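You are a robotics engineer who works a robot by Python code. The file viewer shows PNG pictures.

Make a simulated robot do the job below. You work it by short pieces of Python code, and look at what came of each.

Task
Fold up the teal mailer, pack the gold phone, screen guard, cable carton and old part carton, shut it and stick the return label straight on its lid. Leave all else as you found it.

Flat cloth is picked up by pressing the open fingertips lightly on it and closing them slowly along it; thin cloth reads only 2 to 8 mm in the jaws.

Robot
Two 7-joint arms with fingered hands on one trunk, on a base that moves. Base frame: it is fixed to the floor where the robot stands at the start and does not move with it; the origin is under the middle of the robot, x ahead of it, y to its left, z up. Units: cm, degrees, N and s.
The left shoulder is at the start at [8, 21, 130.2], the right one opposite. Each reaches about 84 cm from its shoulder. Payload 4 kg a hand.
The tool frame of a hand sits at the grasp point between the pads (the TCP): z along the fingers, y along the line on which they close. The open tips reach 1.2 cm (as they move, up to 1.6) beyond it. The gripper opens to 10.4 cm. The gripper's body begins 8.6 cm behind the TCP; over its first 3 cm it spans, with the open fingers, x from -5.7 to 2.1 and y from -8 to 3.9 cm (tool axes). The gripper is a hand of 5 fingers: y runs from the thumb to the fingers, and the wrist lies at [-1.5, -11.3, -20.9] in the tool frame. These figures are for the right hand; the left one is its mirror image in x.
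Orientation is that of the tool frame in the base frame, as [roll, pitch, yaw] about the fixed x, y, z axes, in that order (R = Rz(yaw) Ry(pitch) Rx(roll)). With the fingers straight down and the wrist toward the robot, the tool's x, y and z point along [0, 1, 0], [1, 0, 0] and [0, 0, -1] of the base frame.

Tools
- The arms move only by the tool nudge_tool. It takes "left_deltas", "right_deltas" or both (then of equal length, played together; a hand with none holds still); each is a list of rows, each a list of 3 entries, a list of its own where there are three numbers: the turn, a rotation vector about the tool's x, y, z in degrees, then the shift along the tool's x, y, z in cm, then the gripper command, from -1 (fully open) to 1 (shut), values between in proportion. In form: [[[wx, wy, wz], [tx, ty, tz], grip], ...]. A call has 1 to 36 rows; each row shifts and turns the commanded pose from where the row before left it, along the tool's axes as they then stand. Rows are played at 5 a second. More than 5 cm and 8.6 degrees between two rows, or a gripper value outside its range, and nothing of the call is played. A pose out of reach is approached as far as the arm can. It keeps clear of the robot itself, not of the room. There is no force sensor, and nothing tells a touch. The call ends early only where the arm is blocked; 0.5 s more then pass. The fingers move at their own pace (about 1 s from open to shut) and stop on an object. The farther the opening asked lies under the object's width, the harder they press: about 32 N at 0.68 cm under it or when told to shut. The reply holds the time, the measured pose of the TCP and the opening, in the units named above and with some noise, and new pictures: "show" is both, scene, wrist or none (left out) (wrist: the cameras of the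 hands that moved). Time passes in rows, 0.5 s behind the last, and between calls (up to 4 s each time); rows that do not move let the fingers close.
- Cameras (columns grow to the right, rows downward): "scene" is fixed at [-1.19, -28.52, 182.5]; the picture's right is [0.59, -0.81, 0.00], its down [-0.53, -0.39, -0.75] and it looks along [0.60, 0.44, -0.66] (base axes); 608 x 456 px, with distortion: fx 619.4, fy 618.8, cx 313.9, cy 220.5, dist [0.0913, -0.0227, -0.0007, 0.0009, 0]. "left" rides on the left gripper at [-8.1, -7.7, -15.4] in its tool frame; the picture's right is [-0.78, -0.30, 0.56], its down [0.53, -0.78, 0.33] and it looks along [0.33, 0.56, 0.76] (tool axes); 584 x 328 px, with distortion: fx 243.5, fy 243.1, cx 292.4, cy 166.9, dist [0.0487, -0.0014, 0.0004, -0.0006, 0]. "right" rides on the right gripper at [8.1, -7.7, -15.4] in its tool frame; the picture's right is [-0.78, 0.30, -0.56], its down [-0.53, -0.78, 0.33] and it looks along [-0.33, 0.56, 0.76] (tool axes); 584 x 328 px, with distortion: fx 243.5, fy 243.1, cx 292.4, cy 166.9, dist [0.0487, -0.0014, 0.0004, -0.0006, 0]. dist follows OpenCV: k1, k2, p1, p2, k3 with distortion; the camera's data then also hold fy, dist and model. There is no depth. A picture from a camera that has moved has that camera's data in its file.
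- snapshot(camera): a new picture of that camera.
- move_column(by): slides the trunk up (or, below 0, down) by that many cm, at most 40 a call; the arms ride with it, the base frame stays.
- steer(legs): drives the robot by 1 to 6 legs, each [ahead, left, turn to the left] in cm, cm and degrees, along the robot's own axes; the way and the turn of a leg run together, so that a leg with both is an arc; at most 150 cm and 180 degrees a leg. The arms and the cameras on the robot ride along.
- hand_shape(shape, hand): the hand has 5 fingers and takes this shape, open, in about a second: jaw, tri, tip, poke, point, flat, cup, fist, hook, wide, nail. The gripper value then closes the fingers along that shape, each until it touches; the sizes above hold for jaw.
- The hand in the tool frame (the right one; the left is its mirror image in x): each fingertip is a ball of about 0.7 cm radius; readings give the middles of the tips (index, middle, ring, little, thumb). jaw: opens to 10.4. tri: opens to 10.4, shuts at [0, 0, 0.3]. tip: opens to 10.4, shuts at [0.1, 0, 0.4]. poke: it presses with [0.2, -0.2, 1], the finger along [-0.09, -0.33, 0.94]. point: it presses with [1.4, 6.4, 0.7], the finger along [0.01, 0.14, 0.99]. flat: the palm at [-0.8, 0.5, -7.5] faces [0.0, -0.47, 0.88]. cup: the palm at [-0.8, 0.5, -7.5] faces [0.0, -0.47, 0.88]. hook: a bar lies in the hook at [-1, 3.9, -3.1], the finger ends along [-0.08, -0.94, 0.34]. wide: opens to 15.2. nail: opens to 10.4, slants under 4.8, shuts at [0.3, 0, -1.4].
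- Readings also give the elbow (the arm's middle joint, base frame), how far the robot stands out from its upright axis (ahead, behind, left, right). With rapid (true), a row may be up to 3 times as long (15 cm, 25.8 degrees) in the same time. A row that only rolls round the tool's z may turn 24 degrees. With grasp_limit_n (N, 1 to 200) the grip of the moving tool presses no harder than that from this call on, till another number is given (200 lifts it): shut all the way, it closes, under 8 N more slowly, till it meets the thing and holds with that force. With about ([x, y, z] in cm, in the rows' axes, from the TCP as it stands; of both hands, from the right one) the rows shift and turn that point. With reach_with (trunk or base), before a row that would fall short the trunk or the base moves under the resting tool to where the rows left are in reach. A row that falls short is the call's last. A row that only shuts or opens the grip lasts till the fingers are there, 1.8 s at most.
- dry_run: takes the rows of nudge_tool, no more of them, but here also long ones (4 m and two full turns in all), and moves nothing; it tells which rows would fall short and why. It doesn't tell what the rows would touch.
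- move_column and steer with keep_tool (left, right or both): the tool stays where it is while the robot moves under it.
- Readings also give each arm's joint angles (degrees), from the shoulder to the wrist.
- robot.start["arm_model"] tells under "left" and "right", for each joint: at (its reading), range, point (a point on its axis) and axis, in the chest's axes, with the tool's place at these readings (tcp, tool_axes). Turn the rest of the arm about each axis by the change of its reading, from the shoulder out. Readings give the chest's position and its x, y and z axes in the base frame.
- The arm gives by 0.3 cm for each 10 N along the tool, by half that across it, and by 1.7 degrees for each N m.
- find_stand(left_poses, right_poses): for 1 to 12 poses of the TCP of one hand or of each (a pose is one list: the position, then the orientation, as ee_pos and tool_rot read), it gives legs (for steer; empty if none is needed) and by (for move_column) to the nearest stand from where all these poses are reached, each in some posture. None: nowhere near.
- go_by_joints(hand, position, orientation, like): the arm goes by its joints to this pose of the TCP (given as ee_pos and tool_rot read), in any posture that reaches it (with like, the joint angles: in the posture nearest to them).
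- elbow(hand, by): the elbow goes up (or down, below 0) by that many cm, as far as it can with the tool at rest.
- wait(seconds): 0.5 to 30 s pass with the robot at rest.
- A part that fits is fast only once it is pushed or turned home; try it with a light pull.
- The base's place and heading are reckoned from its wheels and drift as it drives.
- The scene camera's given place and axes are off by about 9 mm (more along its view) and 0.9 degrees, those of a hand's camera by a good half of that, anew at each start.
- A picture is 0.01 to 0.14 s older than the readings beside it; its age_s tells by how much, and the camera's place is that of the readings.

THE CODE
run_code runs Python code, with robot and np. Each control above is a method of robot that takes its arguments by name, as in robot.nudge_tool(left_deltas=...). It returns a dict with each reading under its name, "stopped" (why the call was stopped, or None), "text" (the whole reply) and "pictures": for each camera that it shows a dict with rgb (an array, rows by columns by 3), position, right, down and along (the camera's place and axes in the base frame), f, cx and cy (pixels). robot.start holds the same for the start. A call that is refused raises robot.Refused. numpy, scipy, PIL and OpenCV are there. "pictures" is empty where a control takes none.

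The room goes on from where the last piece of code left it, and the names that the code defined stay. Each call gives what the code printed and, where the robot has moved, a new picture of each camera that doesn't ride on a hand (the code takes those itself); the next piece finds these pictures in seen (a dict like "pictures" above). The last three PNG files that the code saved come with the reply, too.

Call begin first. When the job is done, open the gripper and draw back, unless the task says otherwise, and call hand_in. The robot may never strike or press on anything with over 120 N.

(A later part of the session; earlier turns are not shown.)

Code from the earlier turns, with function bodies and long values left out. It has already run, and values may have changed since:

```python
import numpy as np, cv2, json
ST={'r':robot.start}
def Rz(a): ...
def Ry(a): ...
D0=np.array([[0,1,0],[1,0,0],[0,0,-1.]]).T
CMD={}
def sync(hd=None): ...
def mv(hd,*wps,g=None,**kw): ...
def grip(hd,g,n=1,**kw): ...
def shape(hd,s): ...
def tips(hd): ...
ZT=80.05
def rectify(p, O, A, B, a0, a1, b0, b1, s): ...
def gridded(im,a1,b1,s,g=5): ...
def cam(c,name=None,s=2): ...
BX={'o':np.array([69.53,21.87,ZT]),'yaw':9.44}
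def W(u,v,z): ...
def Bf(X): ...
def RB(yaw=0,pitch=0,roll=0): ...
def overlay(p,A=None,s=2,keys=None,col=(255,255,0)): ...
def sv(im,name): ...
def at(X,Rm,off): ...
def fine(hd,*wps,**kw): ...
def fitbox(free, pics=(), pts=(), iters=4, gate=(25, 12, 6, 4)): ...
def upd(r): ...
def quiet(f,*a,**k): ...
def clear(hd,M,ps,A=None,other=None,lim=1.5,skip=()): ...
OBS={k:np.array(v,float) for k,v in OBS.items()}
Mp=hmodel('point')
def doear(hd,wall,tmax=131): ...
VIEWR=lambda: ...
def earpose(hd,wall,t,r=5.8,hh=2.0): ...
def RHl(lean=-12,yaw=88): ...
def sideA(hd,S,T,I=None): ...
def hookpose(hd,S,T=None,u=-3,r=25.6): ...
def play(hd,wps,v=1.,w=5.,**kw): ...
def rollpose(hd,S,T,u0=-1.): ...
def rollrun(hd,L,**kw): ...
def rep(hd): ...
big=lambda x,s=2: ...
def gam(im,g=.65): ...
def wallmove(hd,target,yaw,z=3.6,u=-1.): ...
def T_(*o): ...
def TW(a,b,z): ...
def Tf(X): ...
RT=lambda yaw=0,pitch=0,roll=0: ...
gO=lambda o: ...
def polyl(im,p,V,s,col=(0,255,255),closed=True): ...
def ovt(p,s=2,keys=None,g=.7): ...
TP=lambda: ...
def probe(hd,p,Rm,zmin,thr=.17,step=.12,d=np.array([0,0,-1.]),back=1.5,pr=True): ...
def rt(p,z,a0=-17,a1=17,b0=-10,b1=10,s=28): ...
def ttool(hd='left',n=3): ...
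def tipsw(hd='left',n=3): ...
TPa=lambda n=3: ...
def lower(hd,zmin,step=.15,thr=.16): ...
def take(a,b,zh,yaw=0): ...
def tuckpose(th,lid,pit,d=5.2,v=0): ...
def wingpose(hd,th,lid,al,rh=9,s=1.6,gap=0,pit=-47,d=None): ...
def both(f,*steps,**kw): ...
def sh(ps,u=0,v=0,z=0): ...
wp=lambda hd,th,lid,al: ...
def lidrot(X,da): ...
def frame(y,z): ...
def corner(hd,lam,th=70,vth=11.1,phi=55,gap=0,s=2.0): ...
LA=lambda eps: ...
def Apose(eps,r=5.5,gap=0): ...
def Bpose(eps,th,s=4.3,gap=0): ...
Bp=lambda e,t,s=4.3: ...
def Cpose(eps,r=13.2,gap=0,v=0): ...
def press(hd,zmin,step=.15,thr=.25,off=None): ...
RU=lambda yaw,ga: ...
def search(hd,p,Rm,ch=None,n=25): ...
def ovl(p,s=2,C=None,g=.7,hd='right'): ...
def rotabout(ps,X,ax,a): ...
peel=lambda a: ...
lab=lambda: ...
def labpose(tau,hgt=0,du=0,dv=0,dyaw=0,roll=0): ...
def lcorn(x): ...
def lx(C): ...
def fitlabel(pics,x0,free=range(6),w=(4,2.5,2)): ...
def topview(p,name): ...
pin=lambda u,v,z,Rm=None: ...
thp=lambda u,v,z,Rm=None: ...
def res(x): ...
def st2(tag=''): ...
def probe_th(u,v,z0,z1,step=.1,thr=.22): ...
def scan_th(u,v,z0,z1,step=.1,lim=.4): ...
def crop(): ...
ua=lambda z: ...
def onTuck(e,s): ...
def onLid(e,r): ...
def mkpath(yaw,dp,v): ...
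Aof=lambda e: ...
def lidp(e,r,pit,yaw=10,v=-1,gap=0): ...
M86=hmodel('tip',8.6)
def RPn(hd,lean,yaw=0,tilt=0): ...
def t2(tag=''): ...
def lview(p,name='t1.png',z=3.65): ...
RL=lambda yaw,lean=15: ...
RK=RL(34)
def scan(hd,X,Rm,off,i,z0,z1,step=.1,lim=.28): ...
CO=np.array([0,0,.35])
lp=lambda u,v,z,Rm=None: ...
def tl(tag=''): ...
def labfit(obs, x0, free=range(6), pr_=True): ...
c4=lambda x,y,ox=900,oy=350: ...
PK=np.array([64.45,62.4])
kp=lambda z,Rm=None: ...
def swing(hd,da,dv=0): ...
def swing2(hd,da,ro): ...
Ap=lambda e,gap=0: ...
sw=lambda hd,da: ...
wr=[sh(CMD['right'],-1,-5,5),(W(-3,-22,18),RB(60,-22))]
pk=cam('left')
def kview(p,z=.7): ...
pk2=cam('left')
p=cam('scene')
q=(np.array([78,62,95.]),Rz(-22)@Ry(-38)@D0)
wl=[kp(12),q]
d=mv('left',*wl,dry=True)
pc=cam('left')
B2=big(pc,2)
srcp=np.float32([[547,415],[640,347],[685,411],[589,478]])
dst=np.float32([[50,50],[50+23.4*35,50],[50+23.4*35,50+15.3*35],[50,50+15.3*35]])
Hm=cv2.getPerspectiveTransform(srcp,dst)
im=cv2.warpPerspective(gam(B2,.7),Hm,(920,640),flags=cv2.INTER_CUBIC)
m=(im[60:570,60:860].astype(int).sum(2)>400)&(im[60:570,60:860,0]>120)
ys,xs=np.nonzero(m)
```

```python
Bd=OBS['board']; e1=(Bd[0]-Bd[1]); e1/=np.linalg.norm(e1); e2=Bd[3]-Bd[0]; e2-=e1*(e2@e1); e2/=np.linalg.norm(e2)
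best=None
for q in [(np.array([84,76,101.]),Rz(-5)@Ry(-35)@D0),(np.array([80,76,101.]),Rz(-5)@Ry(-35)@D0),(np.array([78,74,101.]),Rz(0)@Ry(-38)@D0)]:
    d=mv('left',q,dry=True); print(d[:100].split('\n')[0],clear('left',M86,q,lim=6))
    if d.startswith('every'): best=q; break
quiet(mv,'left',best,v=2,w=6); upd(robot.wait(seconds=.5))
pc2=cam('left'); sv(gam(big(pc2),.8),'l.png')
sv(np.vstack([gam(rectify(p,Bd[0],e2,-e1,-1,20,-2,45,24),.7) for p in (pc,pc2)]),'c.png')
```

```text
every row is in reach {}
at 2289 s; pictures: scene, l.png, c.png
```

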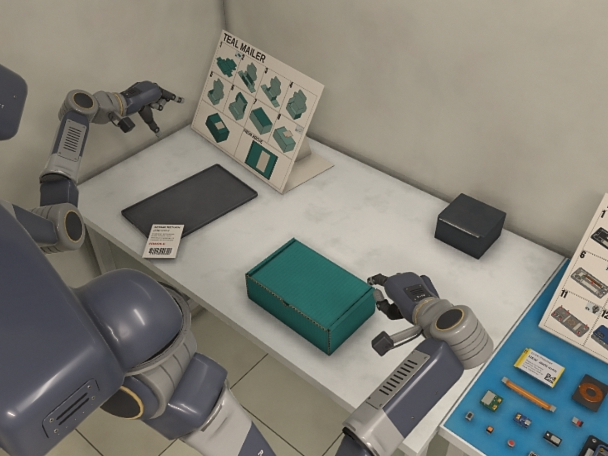

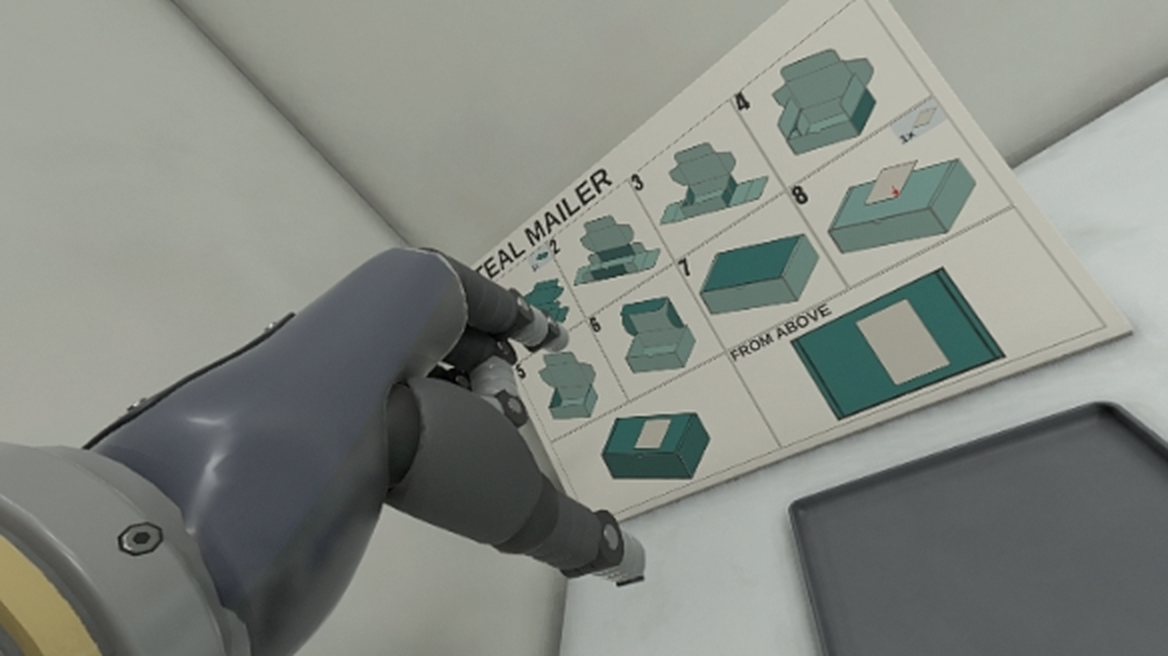

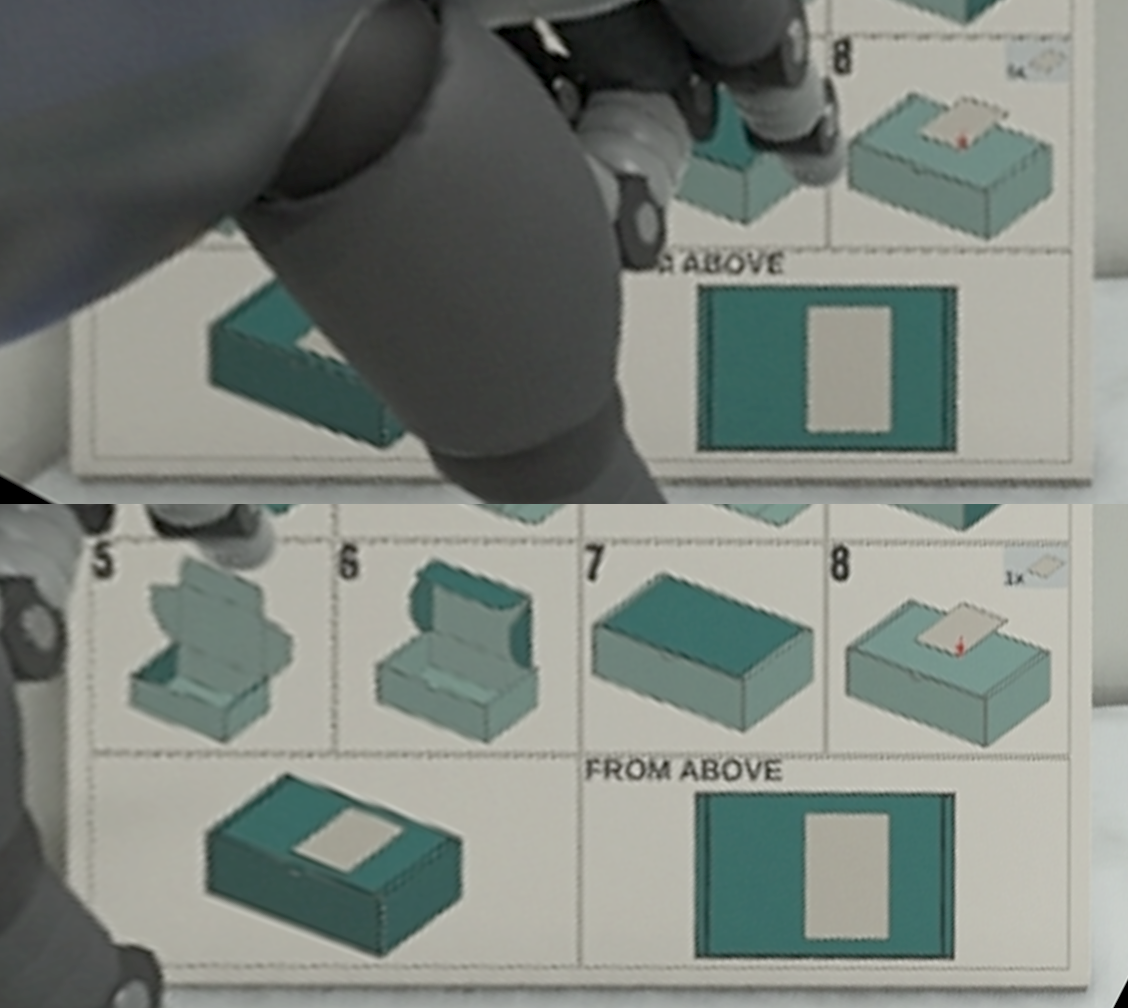

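```python
PK2=PK+(Rz(34)@[0.05,-.3,0])[:2]; kp2=lambda z: at([*PK2,ZT+z],RK,CO)
wl=[(np.array([72,66,99.]),Rz(-35)@Ry(-20)@D0),kp2(12),kp2(4)]; d=mv('left',*wl,kp2(.8),dry=True); assert d.startswith('every'),d
quiet(mv,'left',*wl[:2],v=2,w=6); quiet(fine,'left',wl[2],v=1.2); print(ST['r']['left_joint angles'],ST['r']['left_opening'])
quiet(mv,'left',kp2(1.5),v=.4); quiet(mv,'left',kp2(.88),v=.12)
T=np.mean([(upd(robot.wait(seconds=.5)),tips('left')[[0,4]])[1] for i in range(3)],0); print(np.round((T-[*PK2,ZT])@Rz(34),2))
pl=cam('left'); sv(gam(big(pl),.7),'l.png'); sv(kview(pl),'t2.png')
```

```text
[25.5, 23.4, -2.1, 81.0, 35.3, -82.9, -82.9] 9.52
[[ 0.1  -4.85  0.57]
 [ 0.01  5.01  0.9 ]]
at 2303 s; pictures: scene, l.png, t2.png
```

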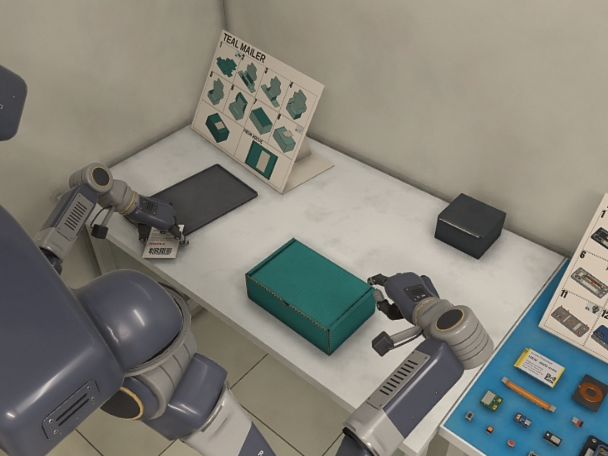

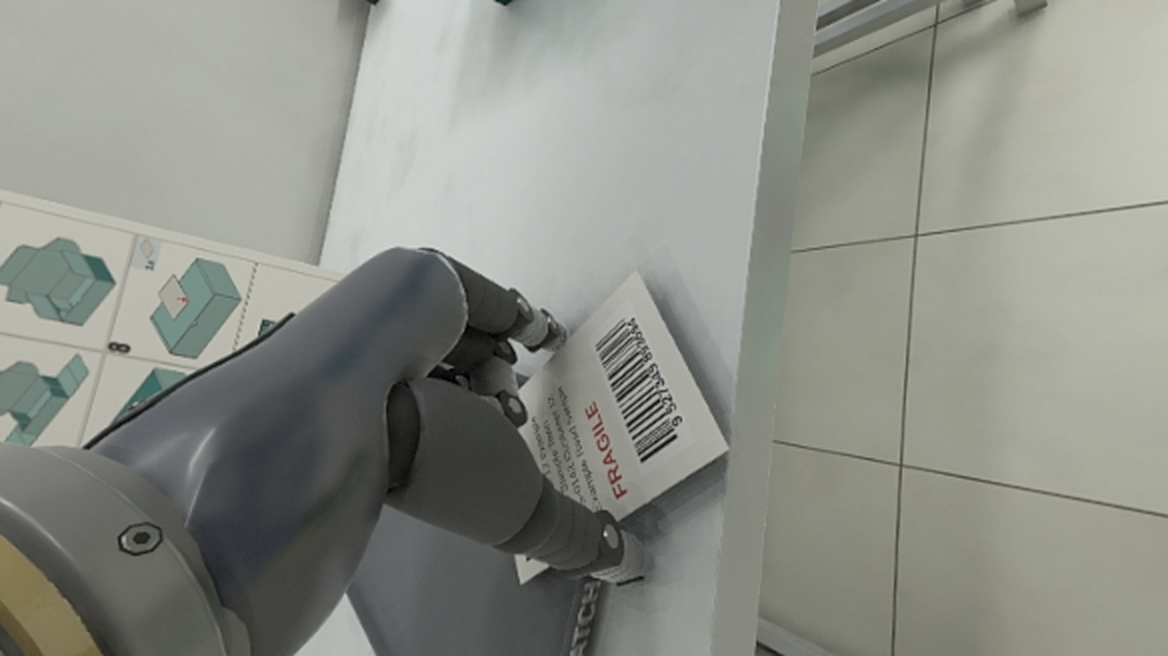

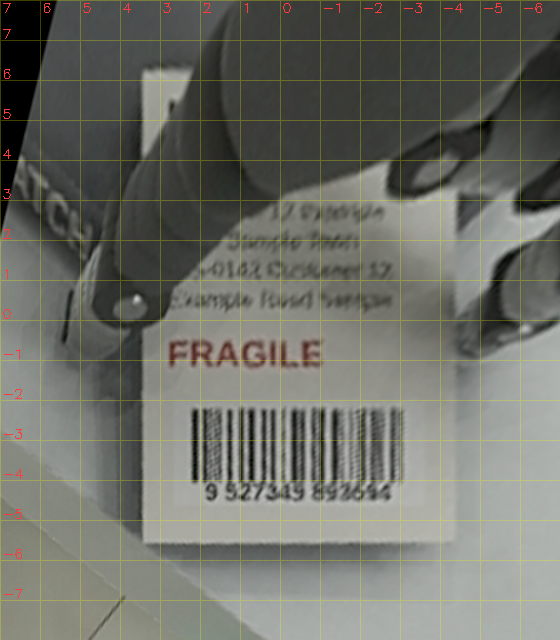

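```python
def tk(tag=''):
    T=np.mean([(upd(robot.wait(seconds=.5)),tips('left')[[0,4]])[1] for i in range(2)],0); print(tag,np.round((T-[*PK2,ZT])@Rz(34),2).tolist(),ST['r']['left_opening'],np.round(ttool('left')[[0,4]],2).tolist())
quiet(mv,'left',kp2(2.2),v=.3); grip('left',gO(9.2),2,grasp_limit_n=10); grip('left',gO(8.5),2,grasp_limit_n=10); tk()
quiet(mv,'left',kp2(.92),v=.15); tk()
pl=cam('left'); sv(kview(pl),'t2.png')
```

```text
[[0.08, -5.06, 2.01], [0.02, 4.89, 2.07]] 8.27 [[0.06, 4.99, 0.41], [0.0, -4.96, 0.33]]
 [[-0.05, -5.05, 0.74], [-0.12, 4.9, 0.8]] 8.27 [[0.06, 4.99, 0.41], [0.0, -4.96, 0.33]]
at 2316 s; pictures: scene, t2.png
```

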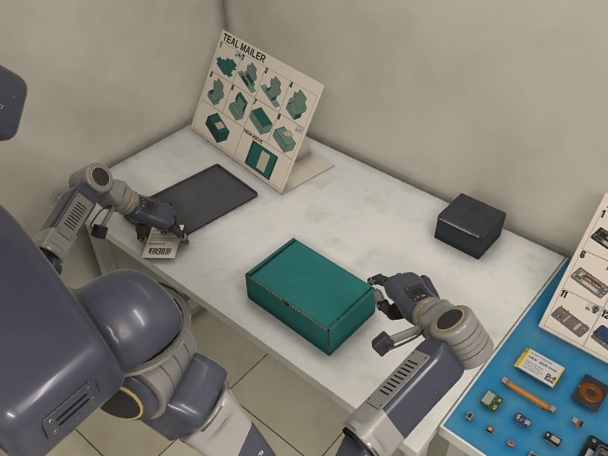

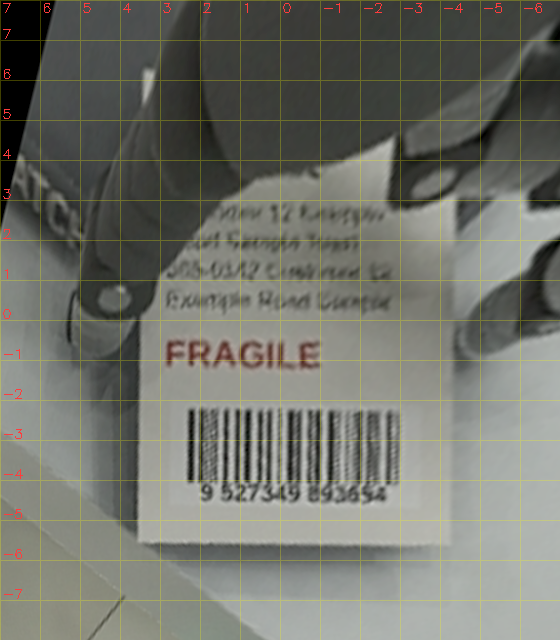

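```python
PK2=PK2+(Rz(34)@[.25,0,0])[:2]
quiet(mv,'left',kp2(1.02),v=.1); tk()
grip('left',gO(7.9),1,grasp_limit_n=2); grip('left',gO(6.9),3,grasp_limit_n=2); tk(); p1=cam('left')
quiet(mv,'left',kp2(2.5),v=.15); tk(); pl=cam('left')
sv(np.hstack([gam(big(p1),.7)[150:,400:984],gam(big(pl),.7)[150:,400:984]]),'l.png'); sv(gam(big(pl,4),.7)[350:1312,900:1700],'c.png')
```

```text
[[0.01, -5.07, 0.87], [-0.05, 4.88, 0.93]] 8.27 [[0.06, 4.99, 0.41], [0.0, -4.96, 0.33]]
 [[-0.02, -4.34, 0.83], [-0.08, 4.35, 0.93]] 6.99 [[0.01, 4.27, 0.44], [-0.03, -4.42, 0.32]]
 [[0.05, -4.24, 2.21], [0.05, 4.25, 2.32]] 6.82 [[0.0, 4.19, 0.35], [-0.04, -4.4, 0.31]]
at 2329 s; pictures: scene, l.png, c.png
```

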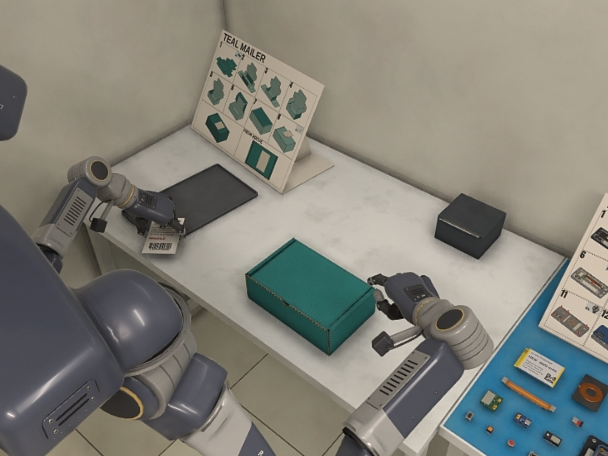

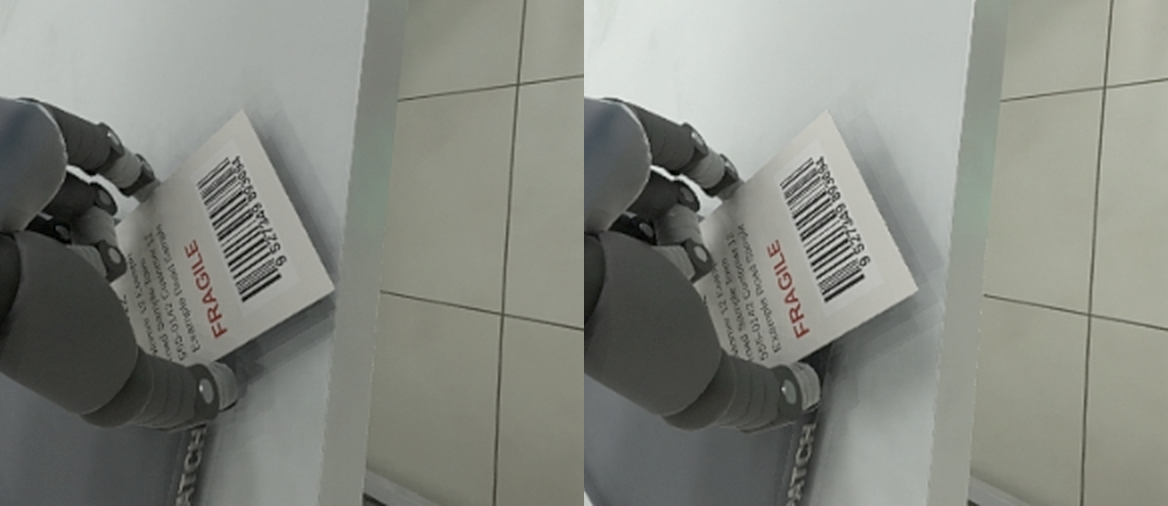

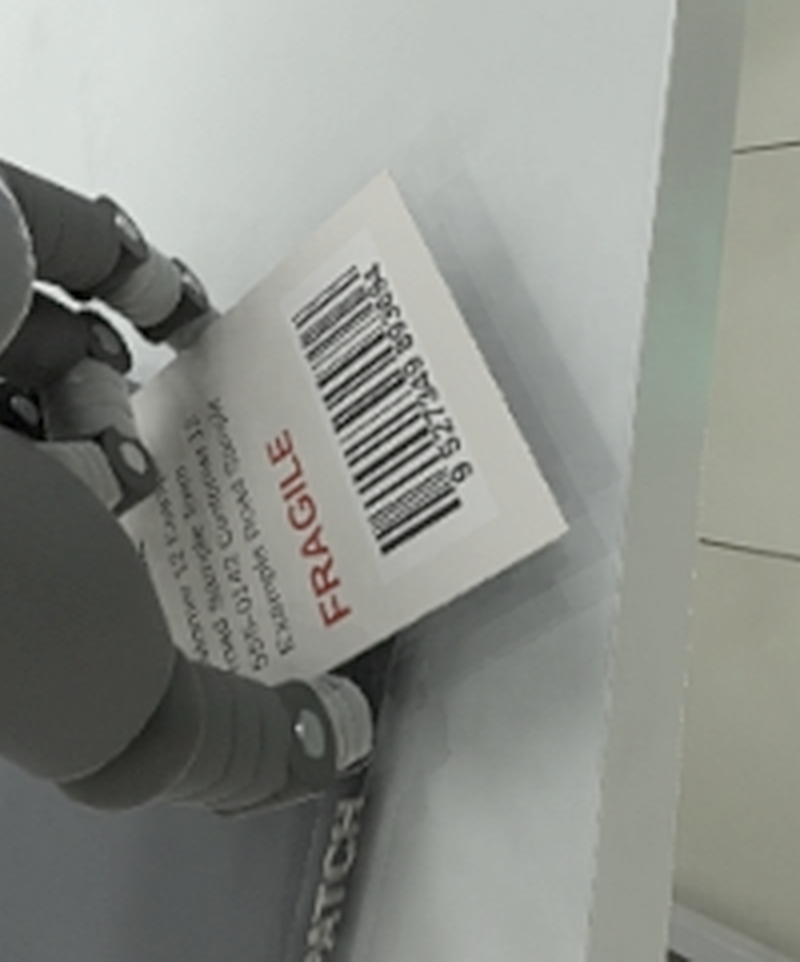

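```python
TU,TV=0.2,-1.95; RG=RL(BX['yaw'])
Q=[kp2(12),lp(-2,22,13),lp(TU,TV+.2,12),lp(TU,TV+.2,10.5)]
d=mv('left',*Q,lp(TU,TV+.2,8.0),dry=True); print(d[:150]); assert d.startswith('every')
print(clear('left',M86,Q[-1],other=(Mp,CMD['right']),lim=3))
quiet(mv,'left',Q[0],v=.7); quiet(mv,'left',*Q[1:3],v=1,w=3); quiet(fine,'left',Q[3],v=.5); tl(); print(ST['r']['left_joint angles'])
pl=cam('left'); pr=cam('right'); sv(gam(big(pl),.7),'l.png'); sv(gam(big(pl,4),.7)[350:1312,900:1700],'c.png'); sv(gam(big(pr,4),.7)[100:1100,700:1700],'r.png')
```

```text
every row is in reach
left fingertips at the last pose, as now bent (base frame): [[68.5, 16.8, 87.8], [68.5, 21.4, 93.2], [69.8, 21.6, 94.4], [70.8, 
{'lid': (2.2, (0, 5, 0))}
 [[0.11, -5.63, 10.4], [0.11, 2.68, 10.25]] 6.68
[-17.0, 50.4, -15.7, 53.3, 41.2, -74.7, -73.1]
at 2344 s; pictures: scene, l.png, c.png, r.png
```

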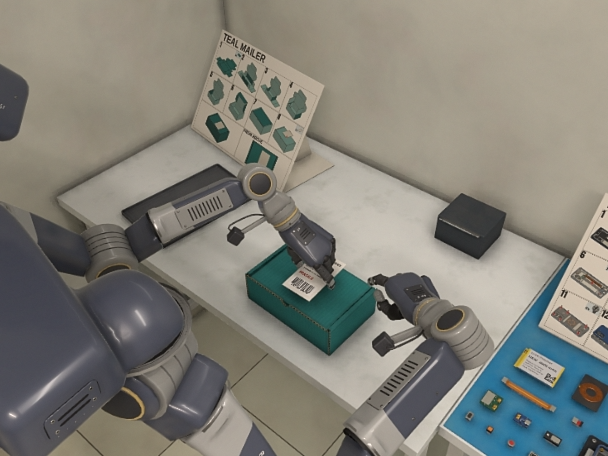

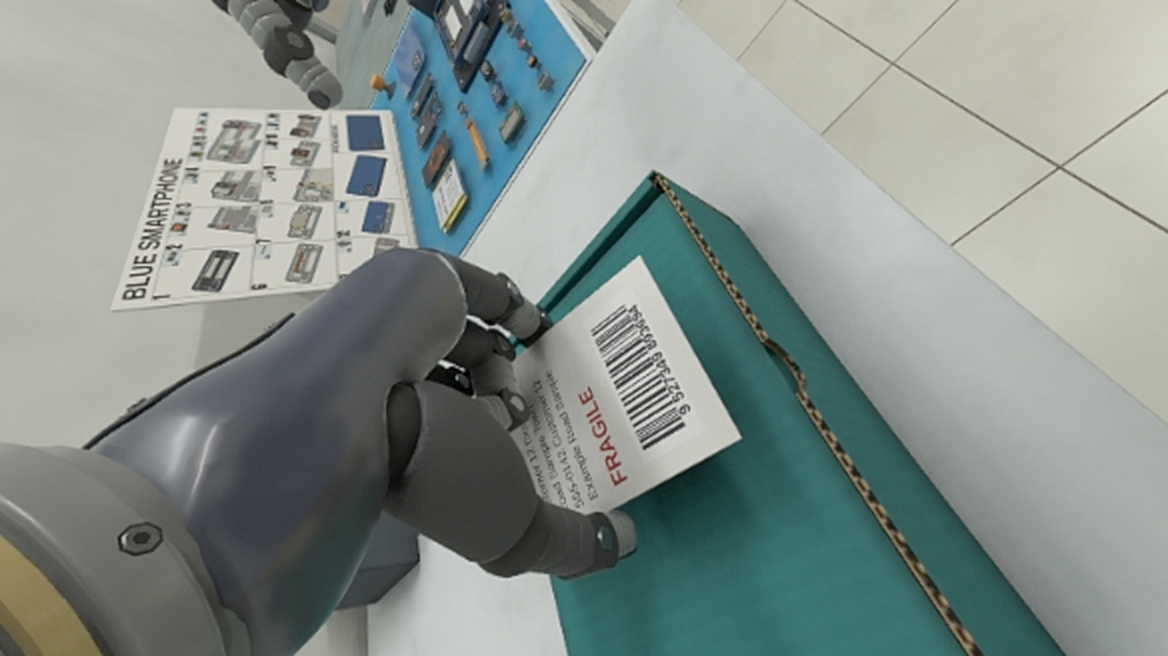

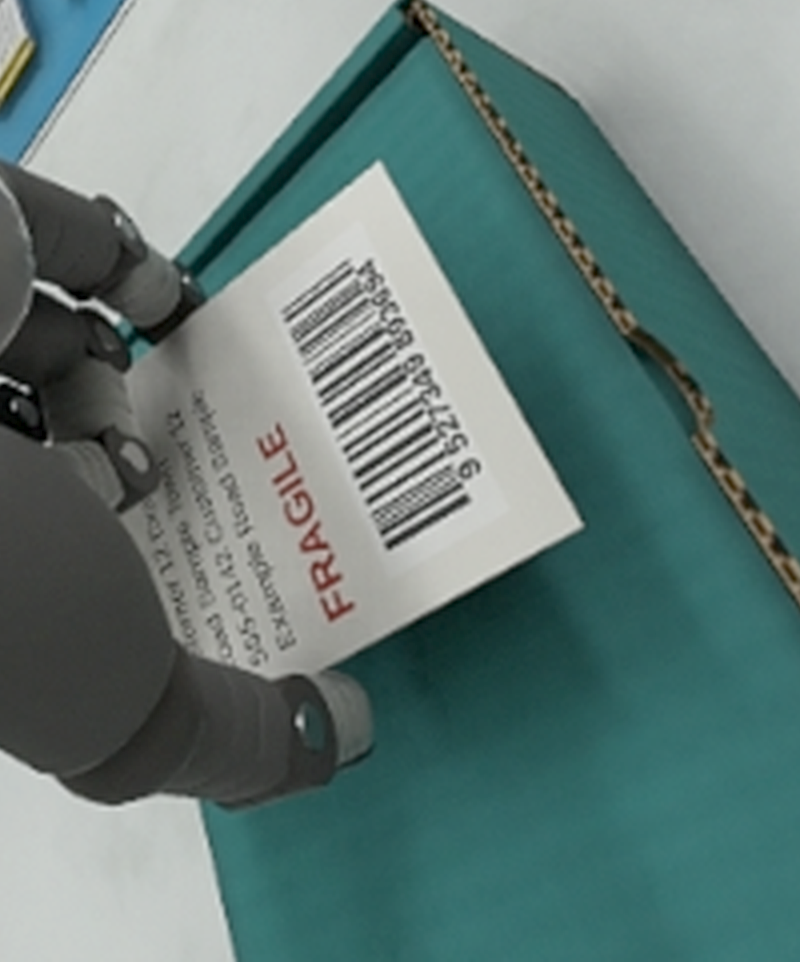

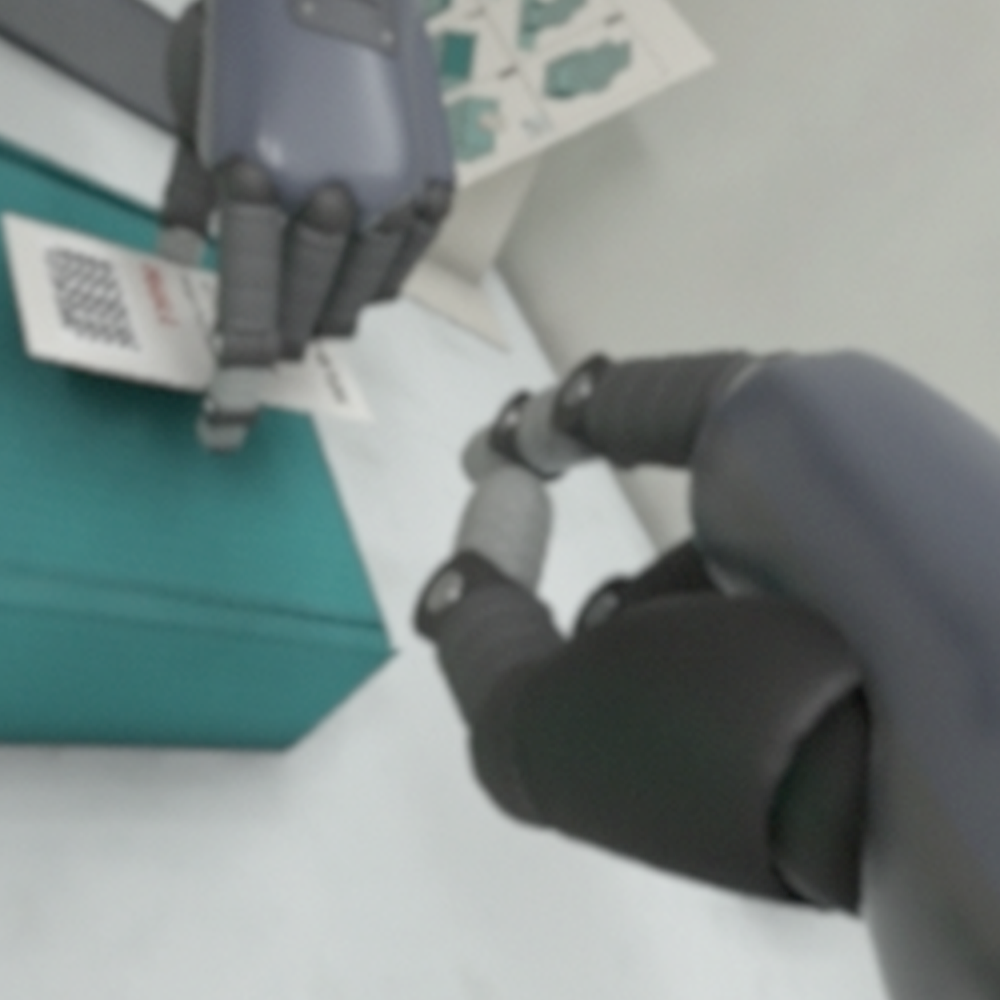

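```python
keep=(BX['o'].copy(),BX['yaw'])
fitbox(['x','y','yaw'],[pl]); bl=(BX['o'].copy(),BX['yaw'])
o1=[(pl,'nr',c4(381,160)),(pl,'nl',c4(586,525)),(pl,'btr',c4(282,314)),(pl,'btl',c4(393,549)),(pl,'bbl',c4(471,500)),(pl,'bbr',c4(348,259))]
o2=[(pr,'nl',c4(3,213,700,100)),(pr,'nr',c4(29,356,700,100)),(pr,'fr',c4(372,418,700,100))]
x1=labfit(o1,[0,-2,11,0,0,0])
fitbox(['x','y','yaw'],[pr]); br=(BX['o'].copy(),BX['yaw'])
fitbox(['x','y','yaw'],[pl,pr]); x2=labfit(o1+o2,[0,-2,11,0,0,0]); tl()
sv(gam(overlay(pl,keys=['F','lid','TR','SR']),.7),'l.png'); sv(gam(overlay(pr,keys=['F','lid','TR','SR','TL']),.7),'r.png')
sv(gridded(gam(rectify(pl,W(0,0,7.5),Rz(BX['yaw'])[:,0],Rz(BX['yaw'])[:,1],-9,9,-13,11,40),.7),9,11,40,1),'t1.png')
```

```text
{'x': 68.75, 'y': 23.01, 'yaw': -5.36} n [75] med 0.22 pts []
[-0.39 -2.02 10.94 -6.91 -7.56 -1.77] [-0.5  0.   0.1  0.   0.2 -0.3 -0.5  0.   0.3 -0.1  0.3  0.2]
{'x': 68.97, 'y': 22.58, 'yaw': -6.01} n [132] med 0.33 pts []
{'x': 68.85, 'y': 22.69, 'yaw': -6.07} n [75, 132] med 0.74 pts []
[-0.57 -1.57 11.25 -5.97 -9.56 -0.14] [-0.8  0.4  0.2  0.  -0.9  0.1 -1.6  0.7 -0.1  0.2 -0.4  0.4 -3.2  0.8 -2.4  0.3 -0.3  0.8]
 [[0.09, -5.49, 10.4], [0.09, 2.82, 10.25]] 6.68
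at 2344 s; pictures: l.png, r.png, t1.png
```

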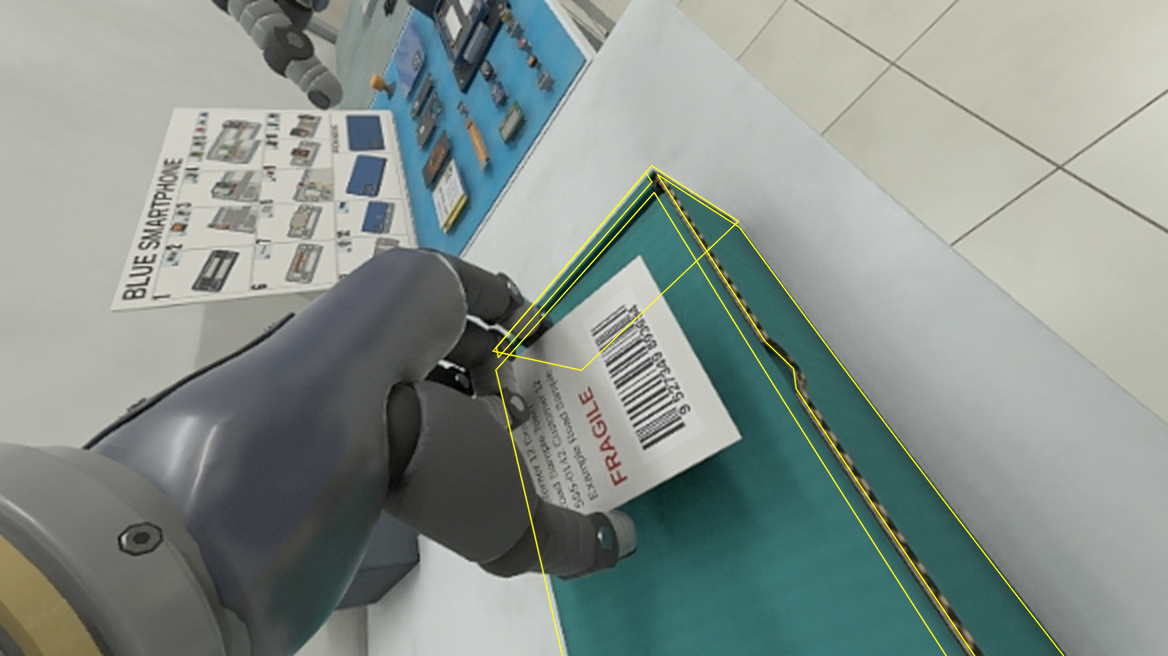

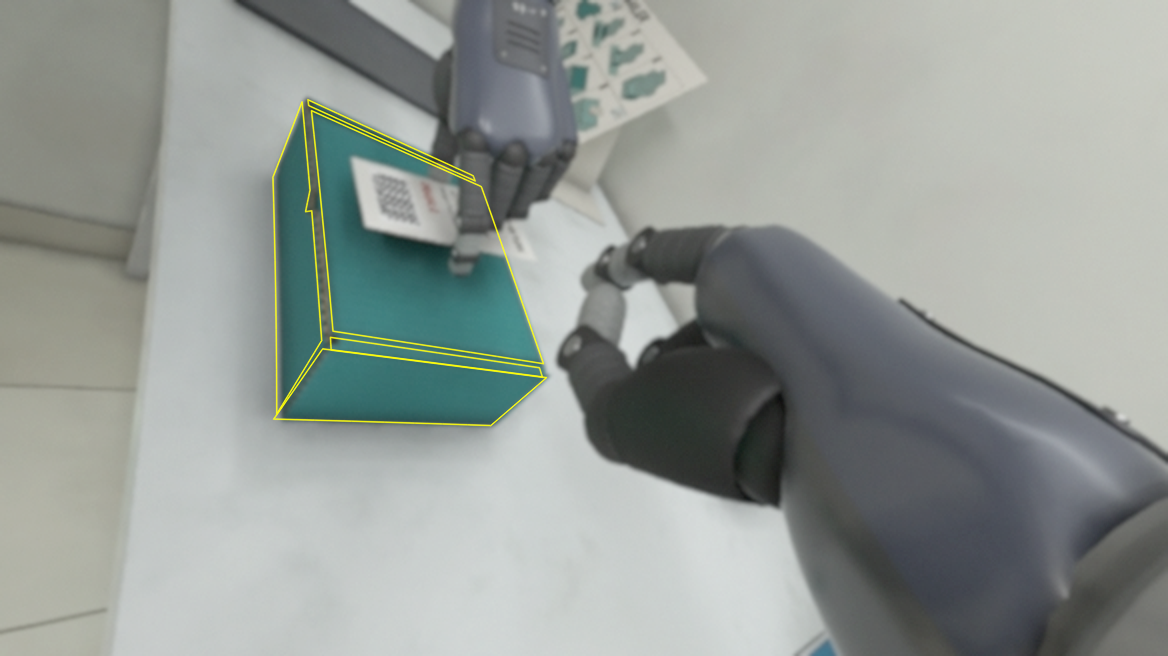

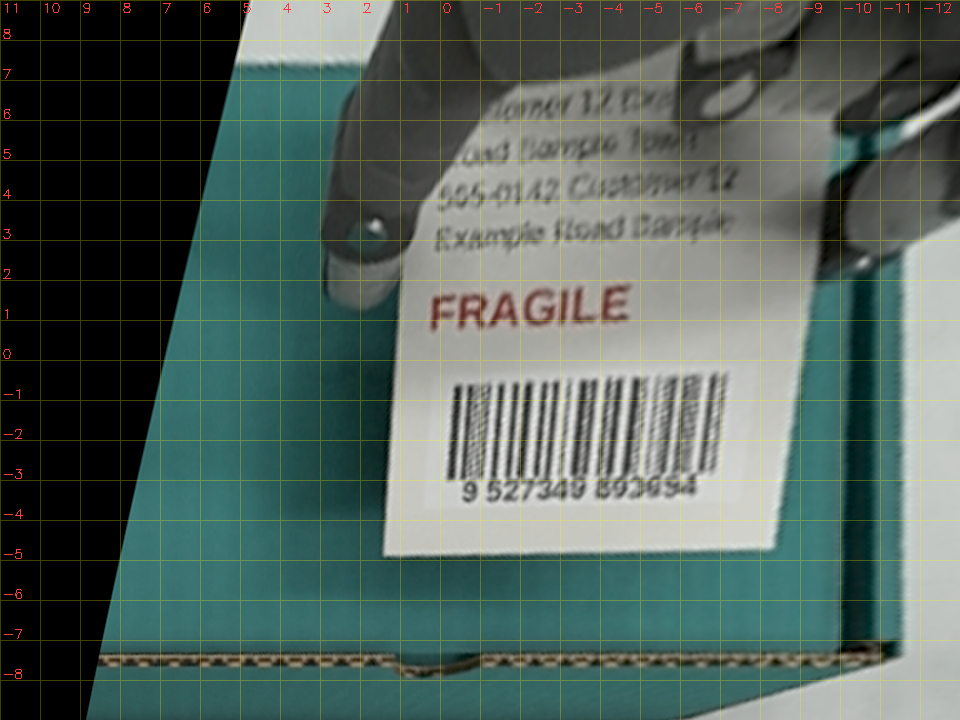

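```python
RG=RL(BX['yaw']+1.0,7); U0,V0=.72,-1.55
Q=[lp(U0,V0,10.3),lp(U0,V0,8.45)]; d=mv('left',*Q,dry=True); print(d[:150]); assert d.startswith('every')
quiet(mv,'left',Q[0],v=.3,w=1.5); quiet(mv,'left',Q[1],v=.2); upd(robot.wait(seconds=.5)); tl()
pl=cam('left'); pr=cam('right'); sv(gam(big(pl,4),.7)[350:1312,900:1700],'c.png'); sv(gam(big(pr,4),.7)[100:900,500:1300],'r.png')
sv(gridded(gam(rectify(pl,W(0,0,7.5),Rz(BX['yaw'])[:,0],Rz(BX['yaw'])[:,1],-9,9,-13,11,40),.7),9,11,40,1),'t1.png')
```

```text
every row is in reach
left fingertips at the last pose, as now bent (base frame): [[69.1, 17.2, 88.5], [69.7, 21.5, 93.7], [71.2, 21.7, 94.8], [72.3, 
 [[0.82, -5.64, 8.5], [0.67, 2.67, 8.41]] 6.66
at 2349 s; pictures: scene, c.png, r.png, t1.png
```

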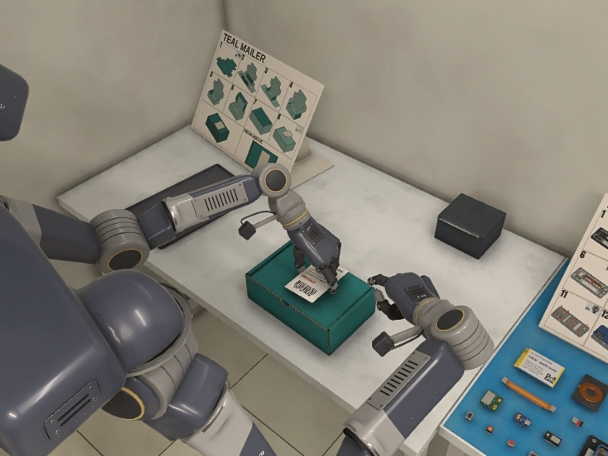

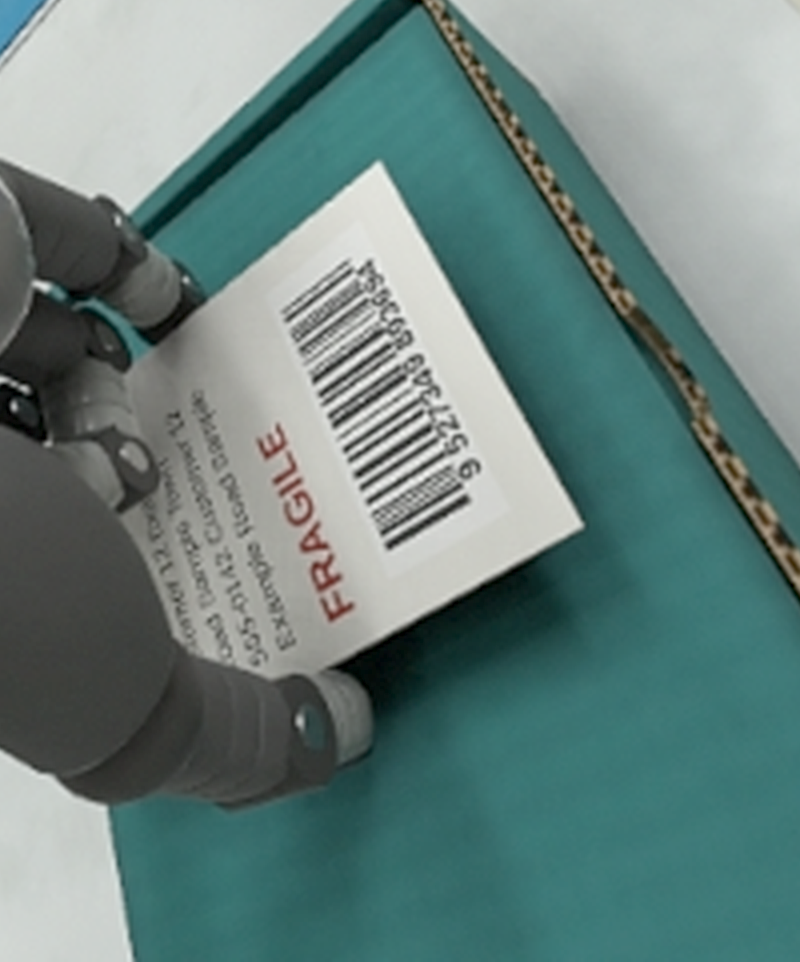

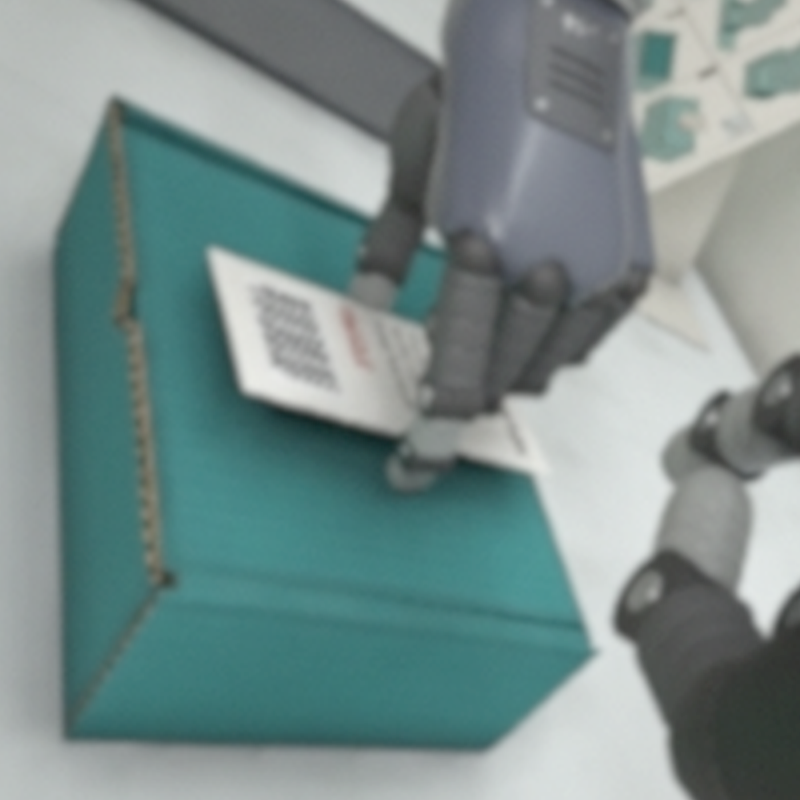

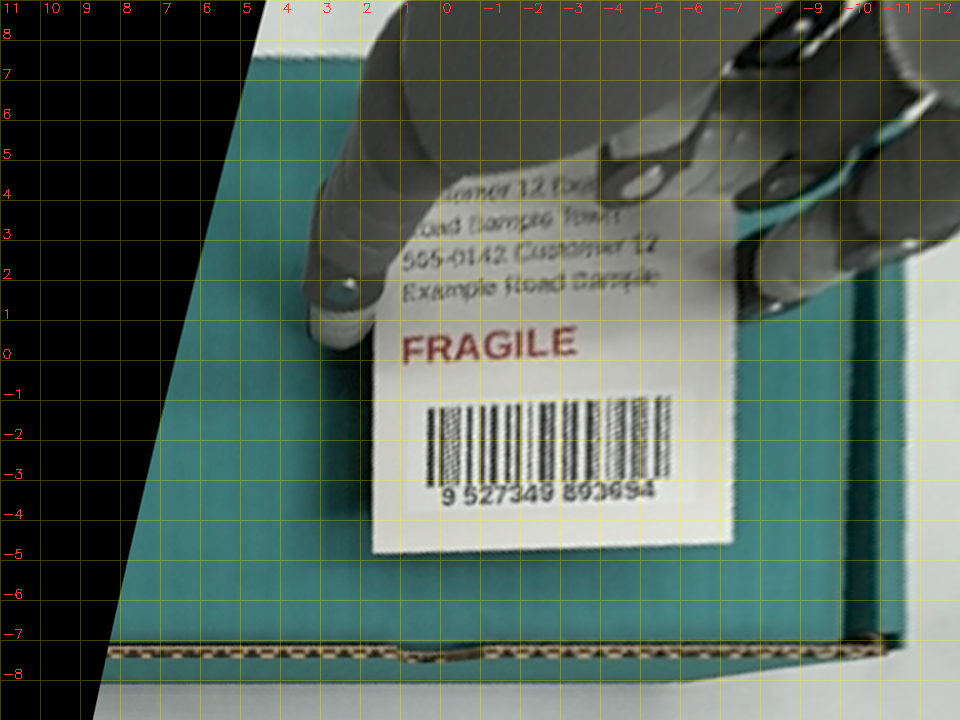

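```python
keep=(BX['o'].copy(),BX['yaw'])
fitbox(['x','y','yaw'],[pl]); o1=[(pl,k,px) for _,k,px in o1]; x1=labfit(o1,[0,-2,9,0,0,0])
BX['o'],BX['yaw']=keep[0].copy(),keep[1]
fitbox(['x','y','yaw'],[pr]); x3=labfit([(pr,'nl',c4(207,246,500,100)),(pr,'nr',c4(240,393,500,100)),(pr,'fr',c4(549,471,500,100))],[0.2,-1.8,9.2,-6.5,-.5,0],free=[0,1,2,5])
BX['o'],BX['yaw']=keep[0].copy(),keep[1]
assert abs(x1[0]-.2)<.5 and abs(x1[1]+1.8)<.6 and abs(x1[5])<2
quiet(mv,'left',lp(U0,V0,8.27),v=.1); tl(); ims=[]
for o in (7.25,7.6,7.95,8.4):
    grip('left',gO(o),1); print(o,ST['r']['left_opening']); p=cam('left')
    ims.append(gridded(gam(rectify(p,W(0,0,7.4),Rz(BX['yaw'])[:,0],Rz(BX['yaw'])[:,1],-9,9,-12,6,26),.7),9,6,26,1))
sv(np.vstack([np.hstack(ims[:2]),np.hstack(ims[2:])]),'t1.png')
```

```text
{'x': 68.99, 'y': 22.87, 'yaw': -6.0} n [100] med 0.16 pts []
[ 0.34 -1.96  9.04 -6.78  0.62 -0.35] [-0.5  0.   0.1  0.   0.2 -0.3 -0.5  0.   0.3 -0.1  0.3  0.2]
{'x': 68.99, 'y': 22.57, 'yaw': -6.17} n [129] med 0.34 pts []
[ 0.35 -1.15  9.23 -6.5  -0.5   0.72] [-0.8  0.8  0.6 -1.1  0.1  0.5]
 [[0.78, -5.55, 8.33], [0.66, 2.78, 8.31]] 6.65
7.25 6.93
7.6 7.32
7.95 7.93
8.4 8.4
at 2353 s; pictures: scene, t1.png
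```

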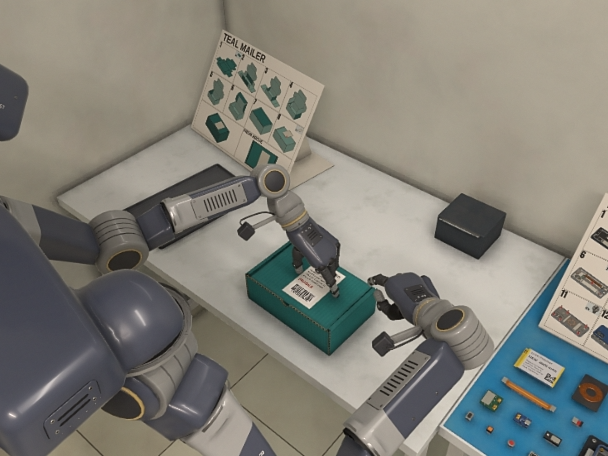

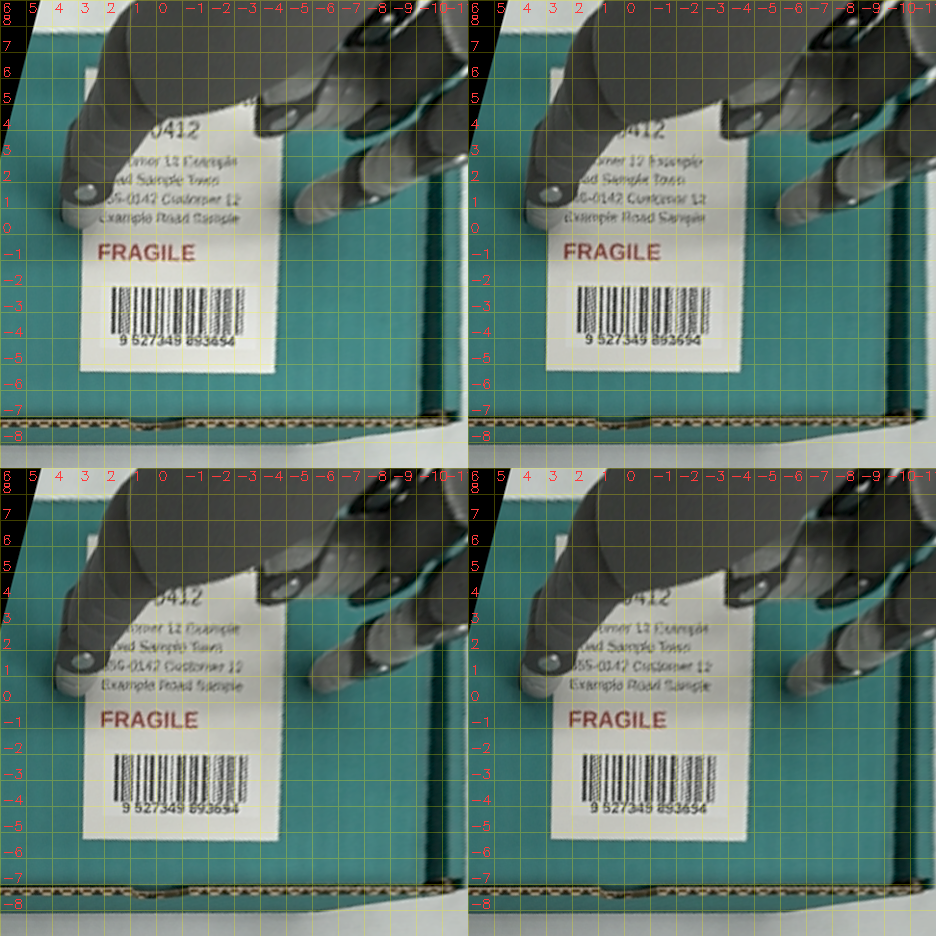

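```python
quiet(mv,'left',lp(U0,V0,10),v=.3); grip('left',gO(4.0),2,grasp_limit_n=15)
qv=(W(5,7,19),RB(-5,5)); m=lp(2,2,17,RL(BX['yaw']+30,0))
d=mv('left',m,qv,dry=True); print(d[:100]); assert d.startswith('every'); print(clear('left',M86,qv,other=(Mp,CMD['right']),lim=4))
quiet(mv,'left',m,qv,v=1.5,w=6); upd(robot.wait(seconds=.5)); pt=cam('left'); print(Bf(pt['position']))
def tview(p,name='t1.png',z=7.45): 
    Rb=Rz(BX['yaw']); im=rectify(p,W(0,0,z),Rb[:,0],Rb[:,1],-9,10,-13,13,40); sv(gridded(gam(im,.7),10,13,40,1),name); return im
def lmeas(im):
    m=(im.astype(int).min(2)>110).astype('u1'); m[:int(40*2.8)]=0; m[int(40*16.8):]=0; m[:,:40*4]=0; m[:,40*22:]=0
    m=cv2.morphologyEx(m,cv2.MORPH_CLOSE,np.ones((15,15),'u1')); c=max(cv2.findContours(m,cv2.RETR_EXTERNAL,cv2.CHAIN_APPROX_NONE)[0],key=cv2.contourArea)
    (cx,cy),(a,b),an=cv2.minAreaRect(c); print('label u %.2f v %.2f size %.2f x %.2f ang %.2f'%(10-cy/40,13-cx/40,a/40,b/40,an))
fitbox(['x','y','yaw'],[pt]); lmeas(tview(pt))
```

```text
every row is in reach
left fingertips at the last pose, as now bent (base frame): [[77.3, 28.7, 98.5
{}
[-2.51 -1.43 35.38]
{'x': 68.79, 'y': 22.63, 'yaw': -5.72} n [137] med 0.29 pts []
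label u 0.57 v -0.97 size 7.64 x 11.41 ang 0.94
at 2360 s; pictures: scene, t1.png
```

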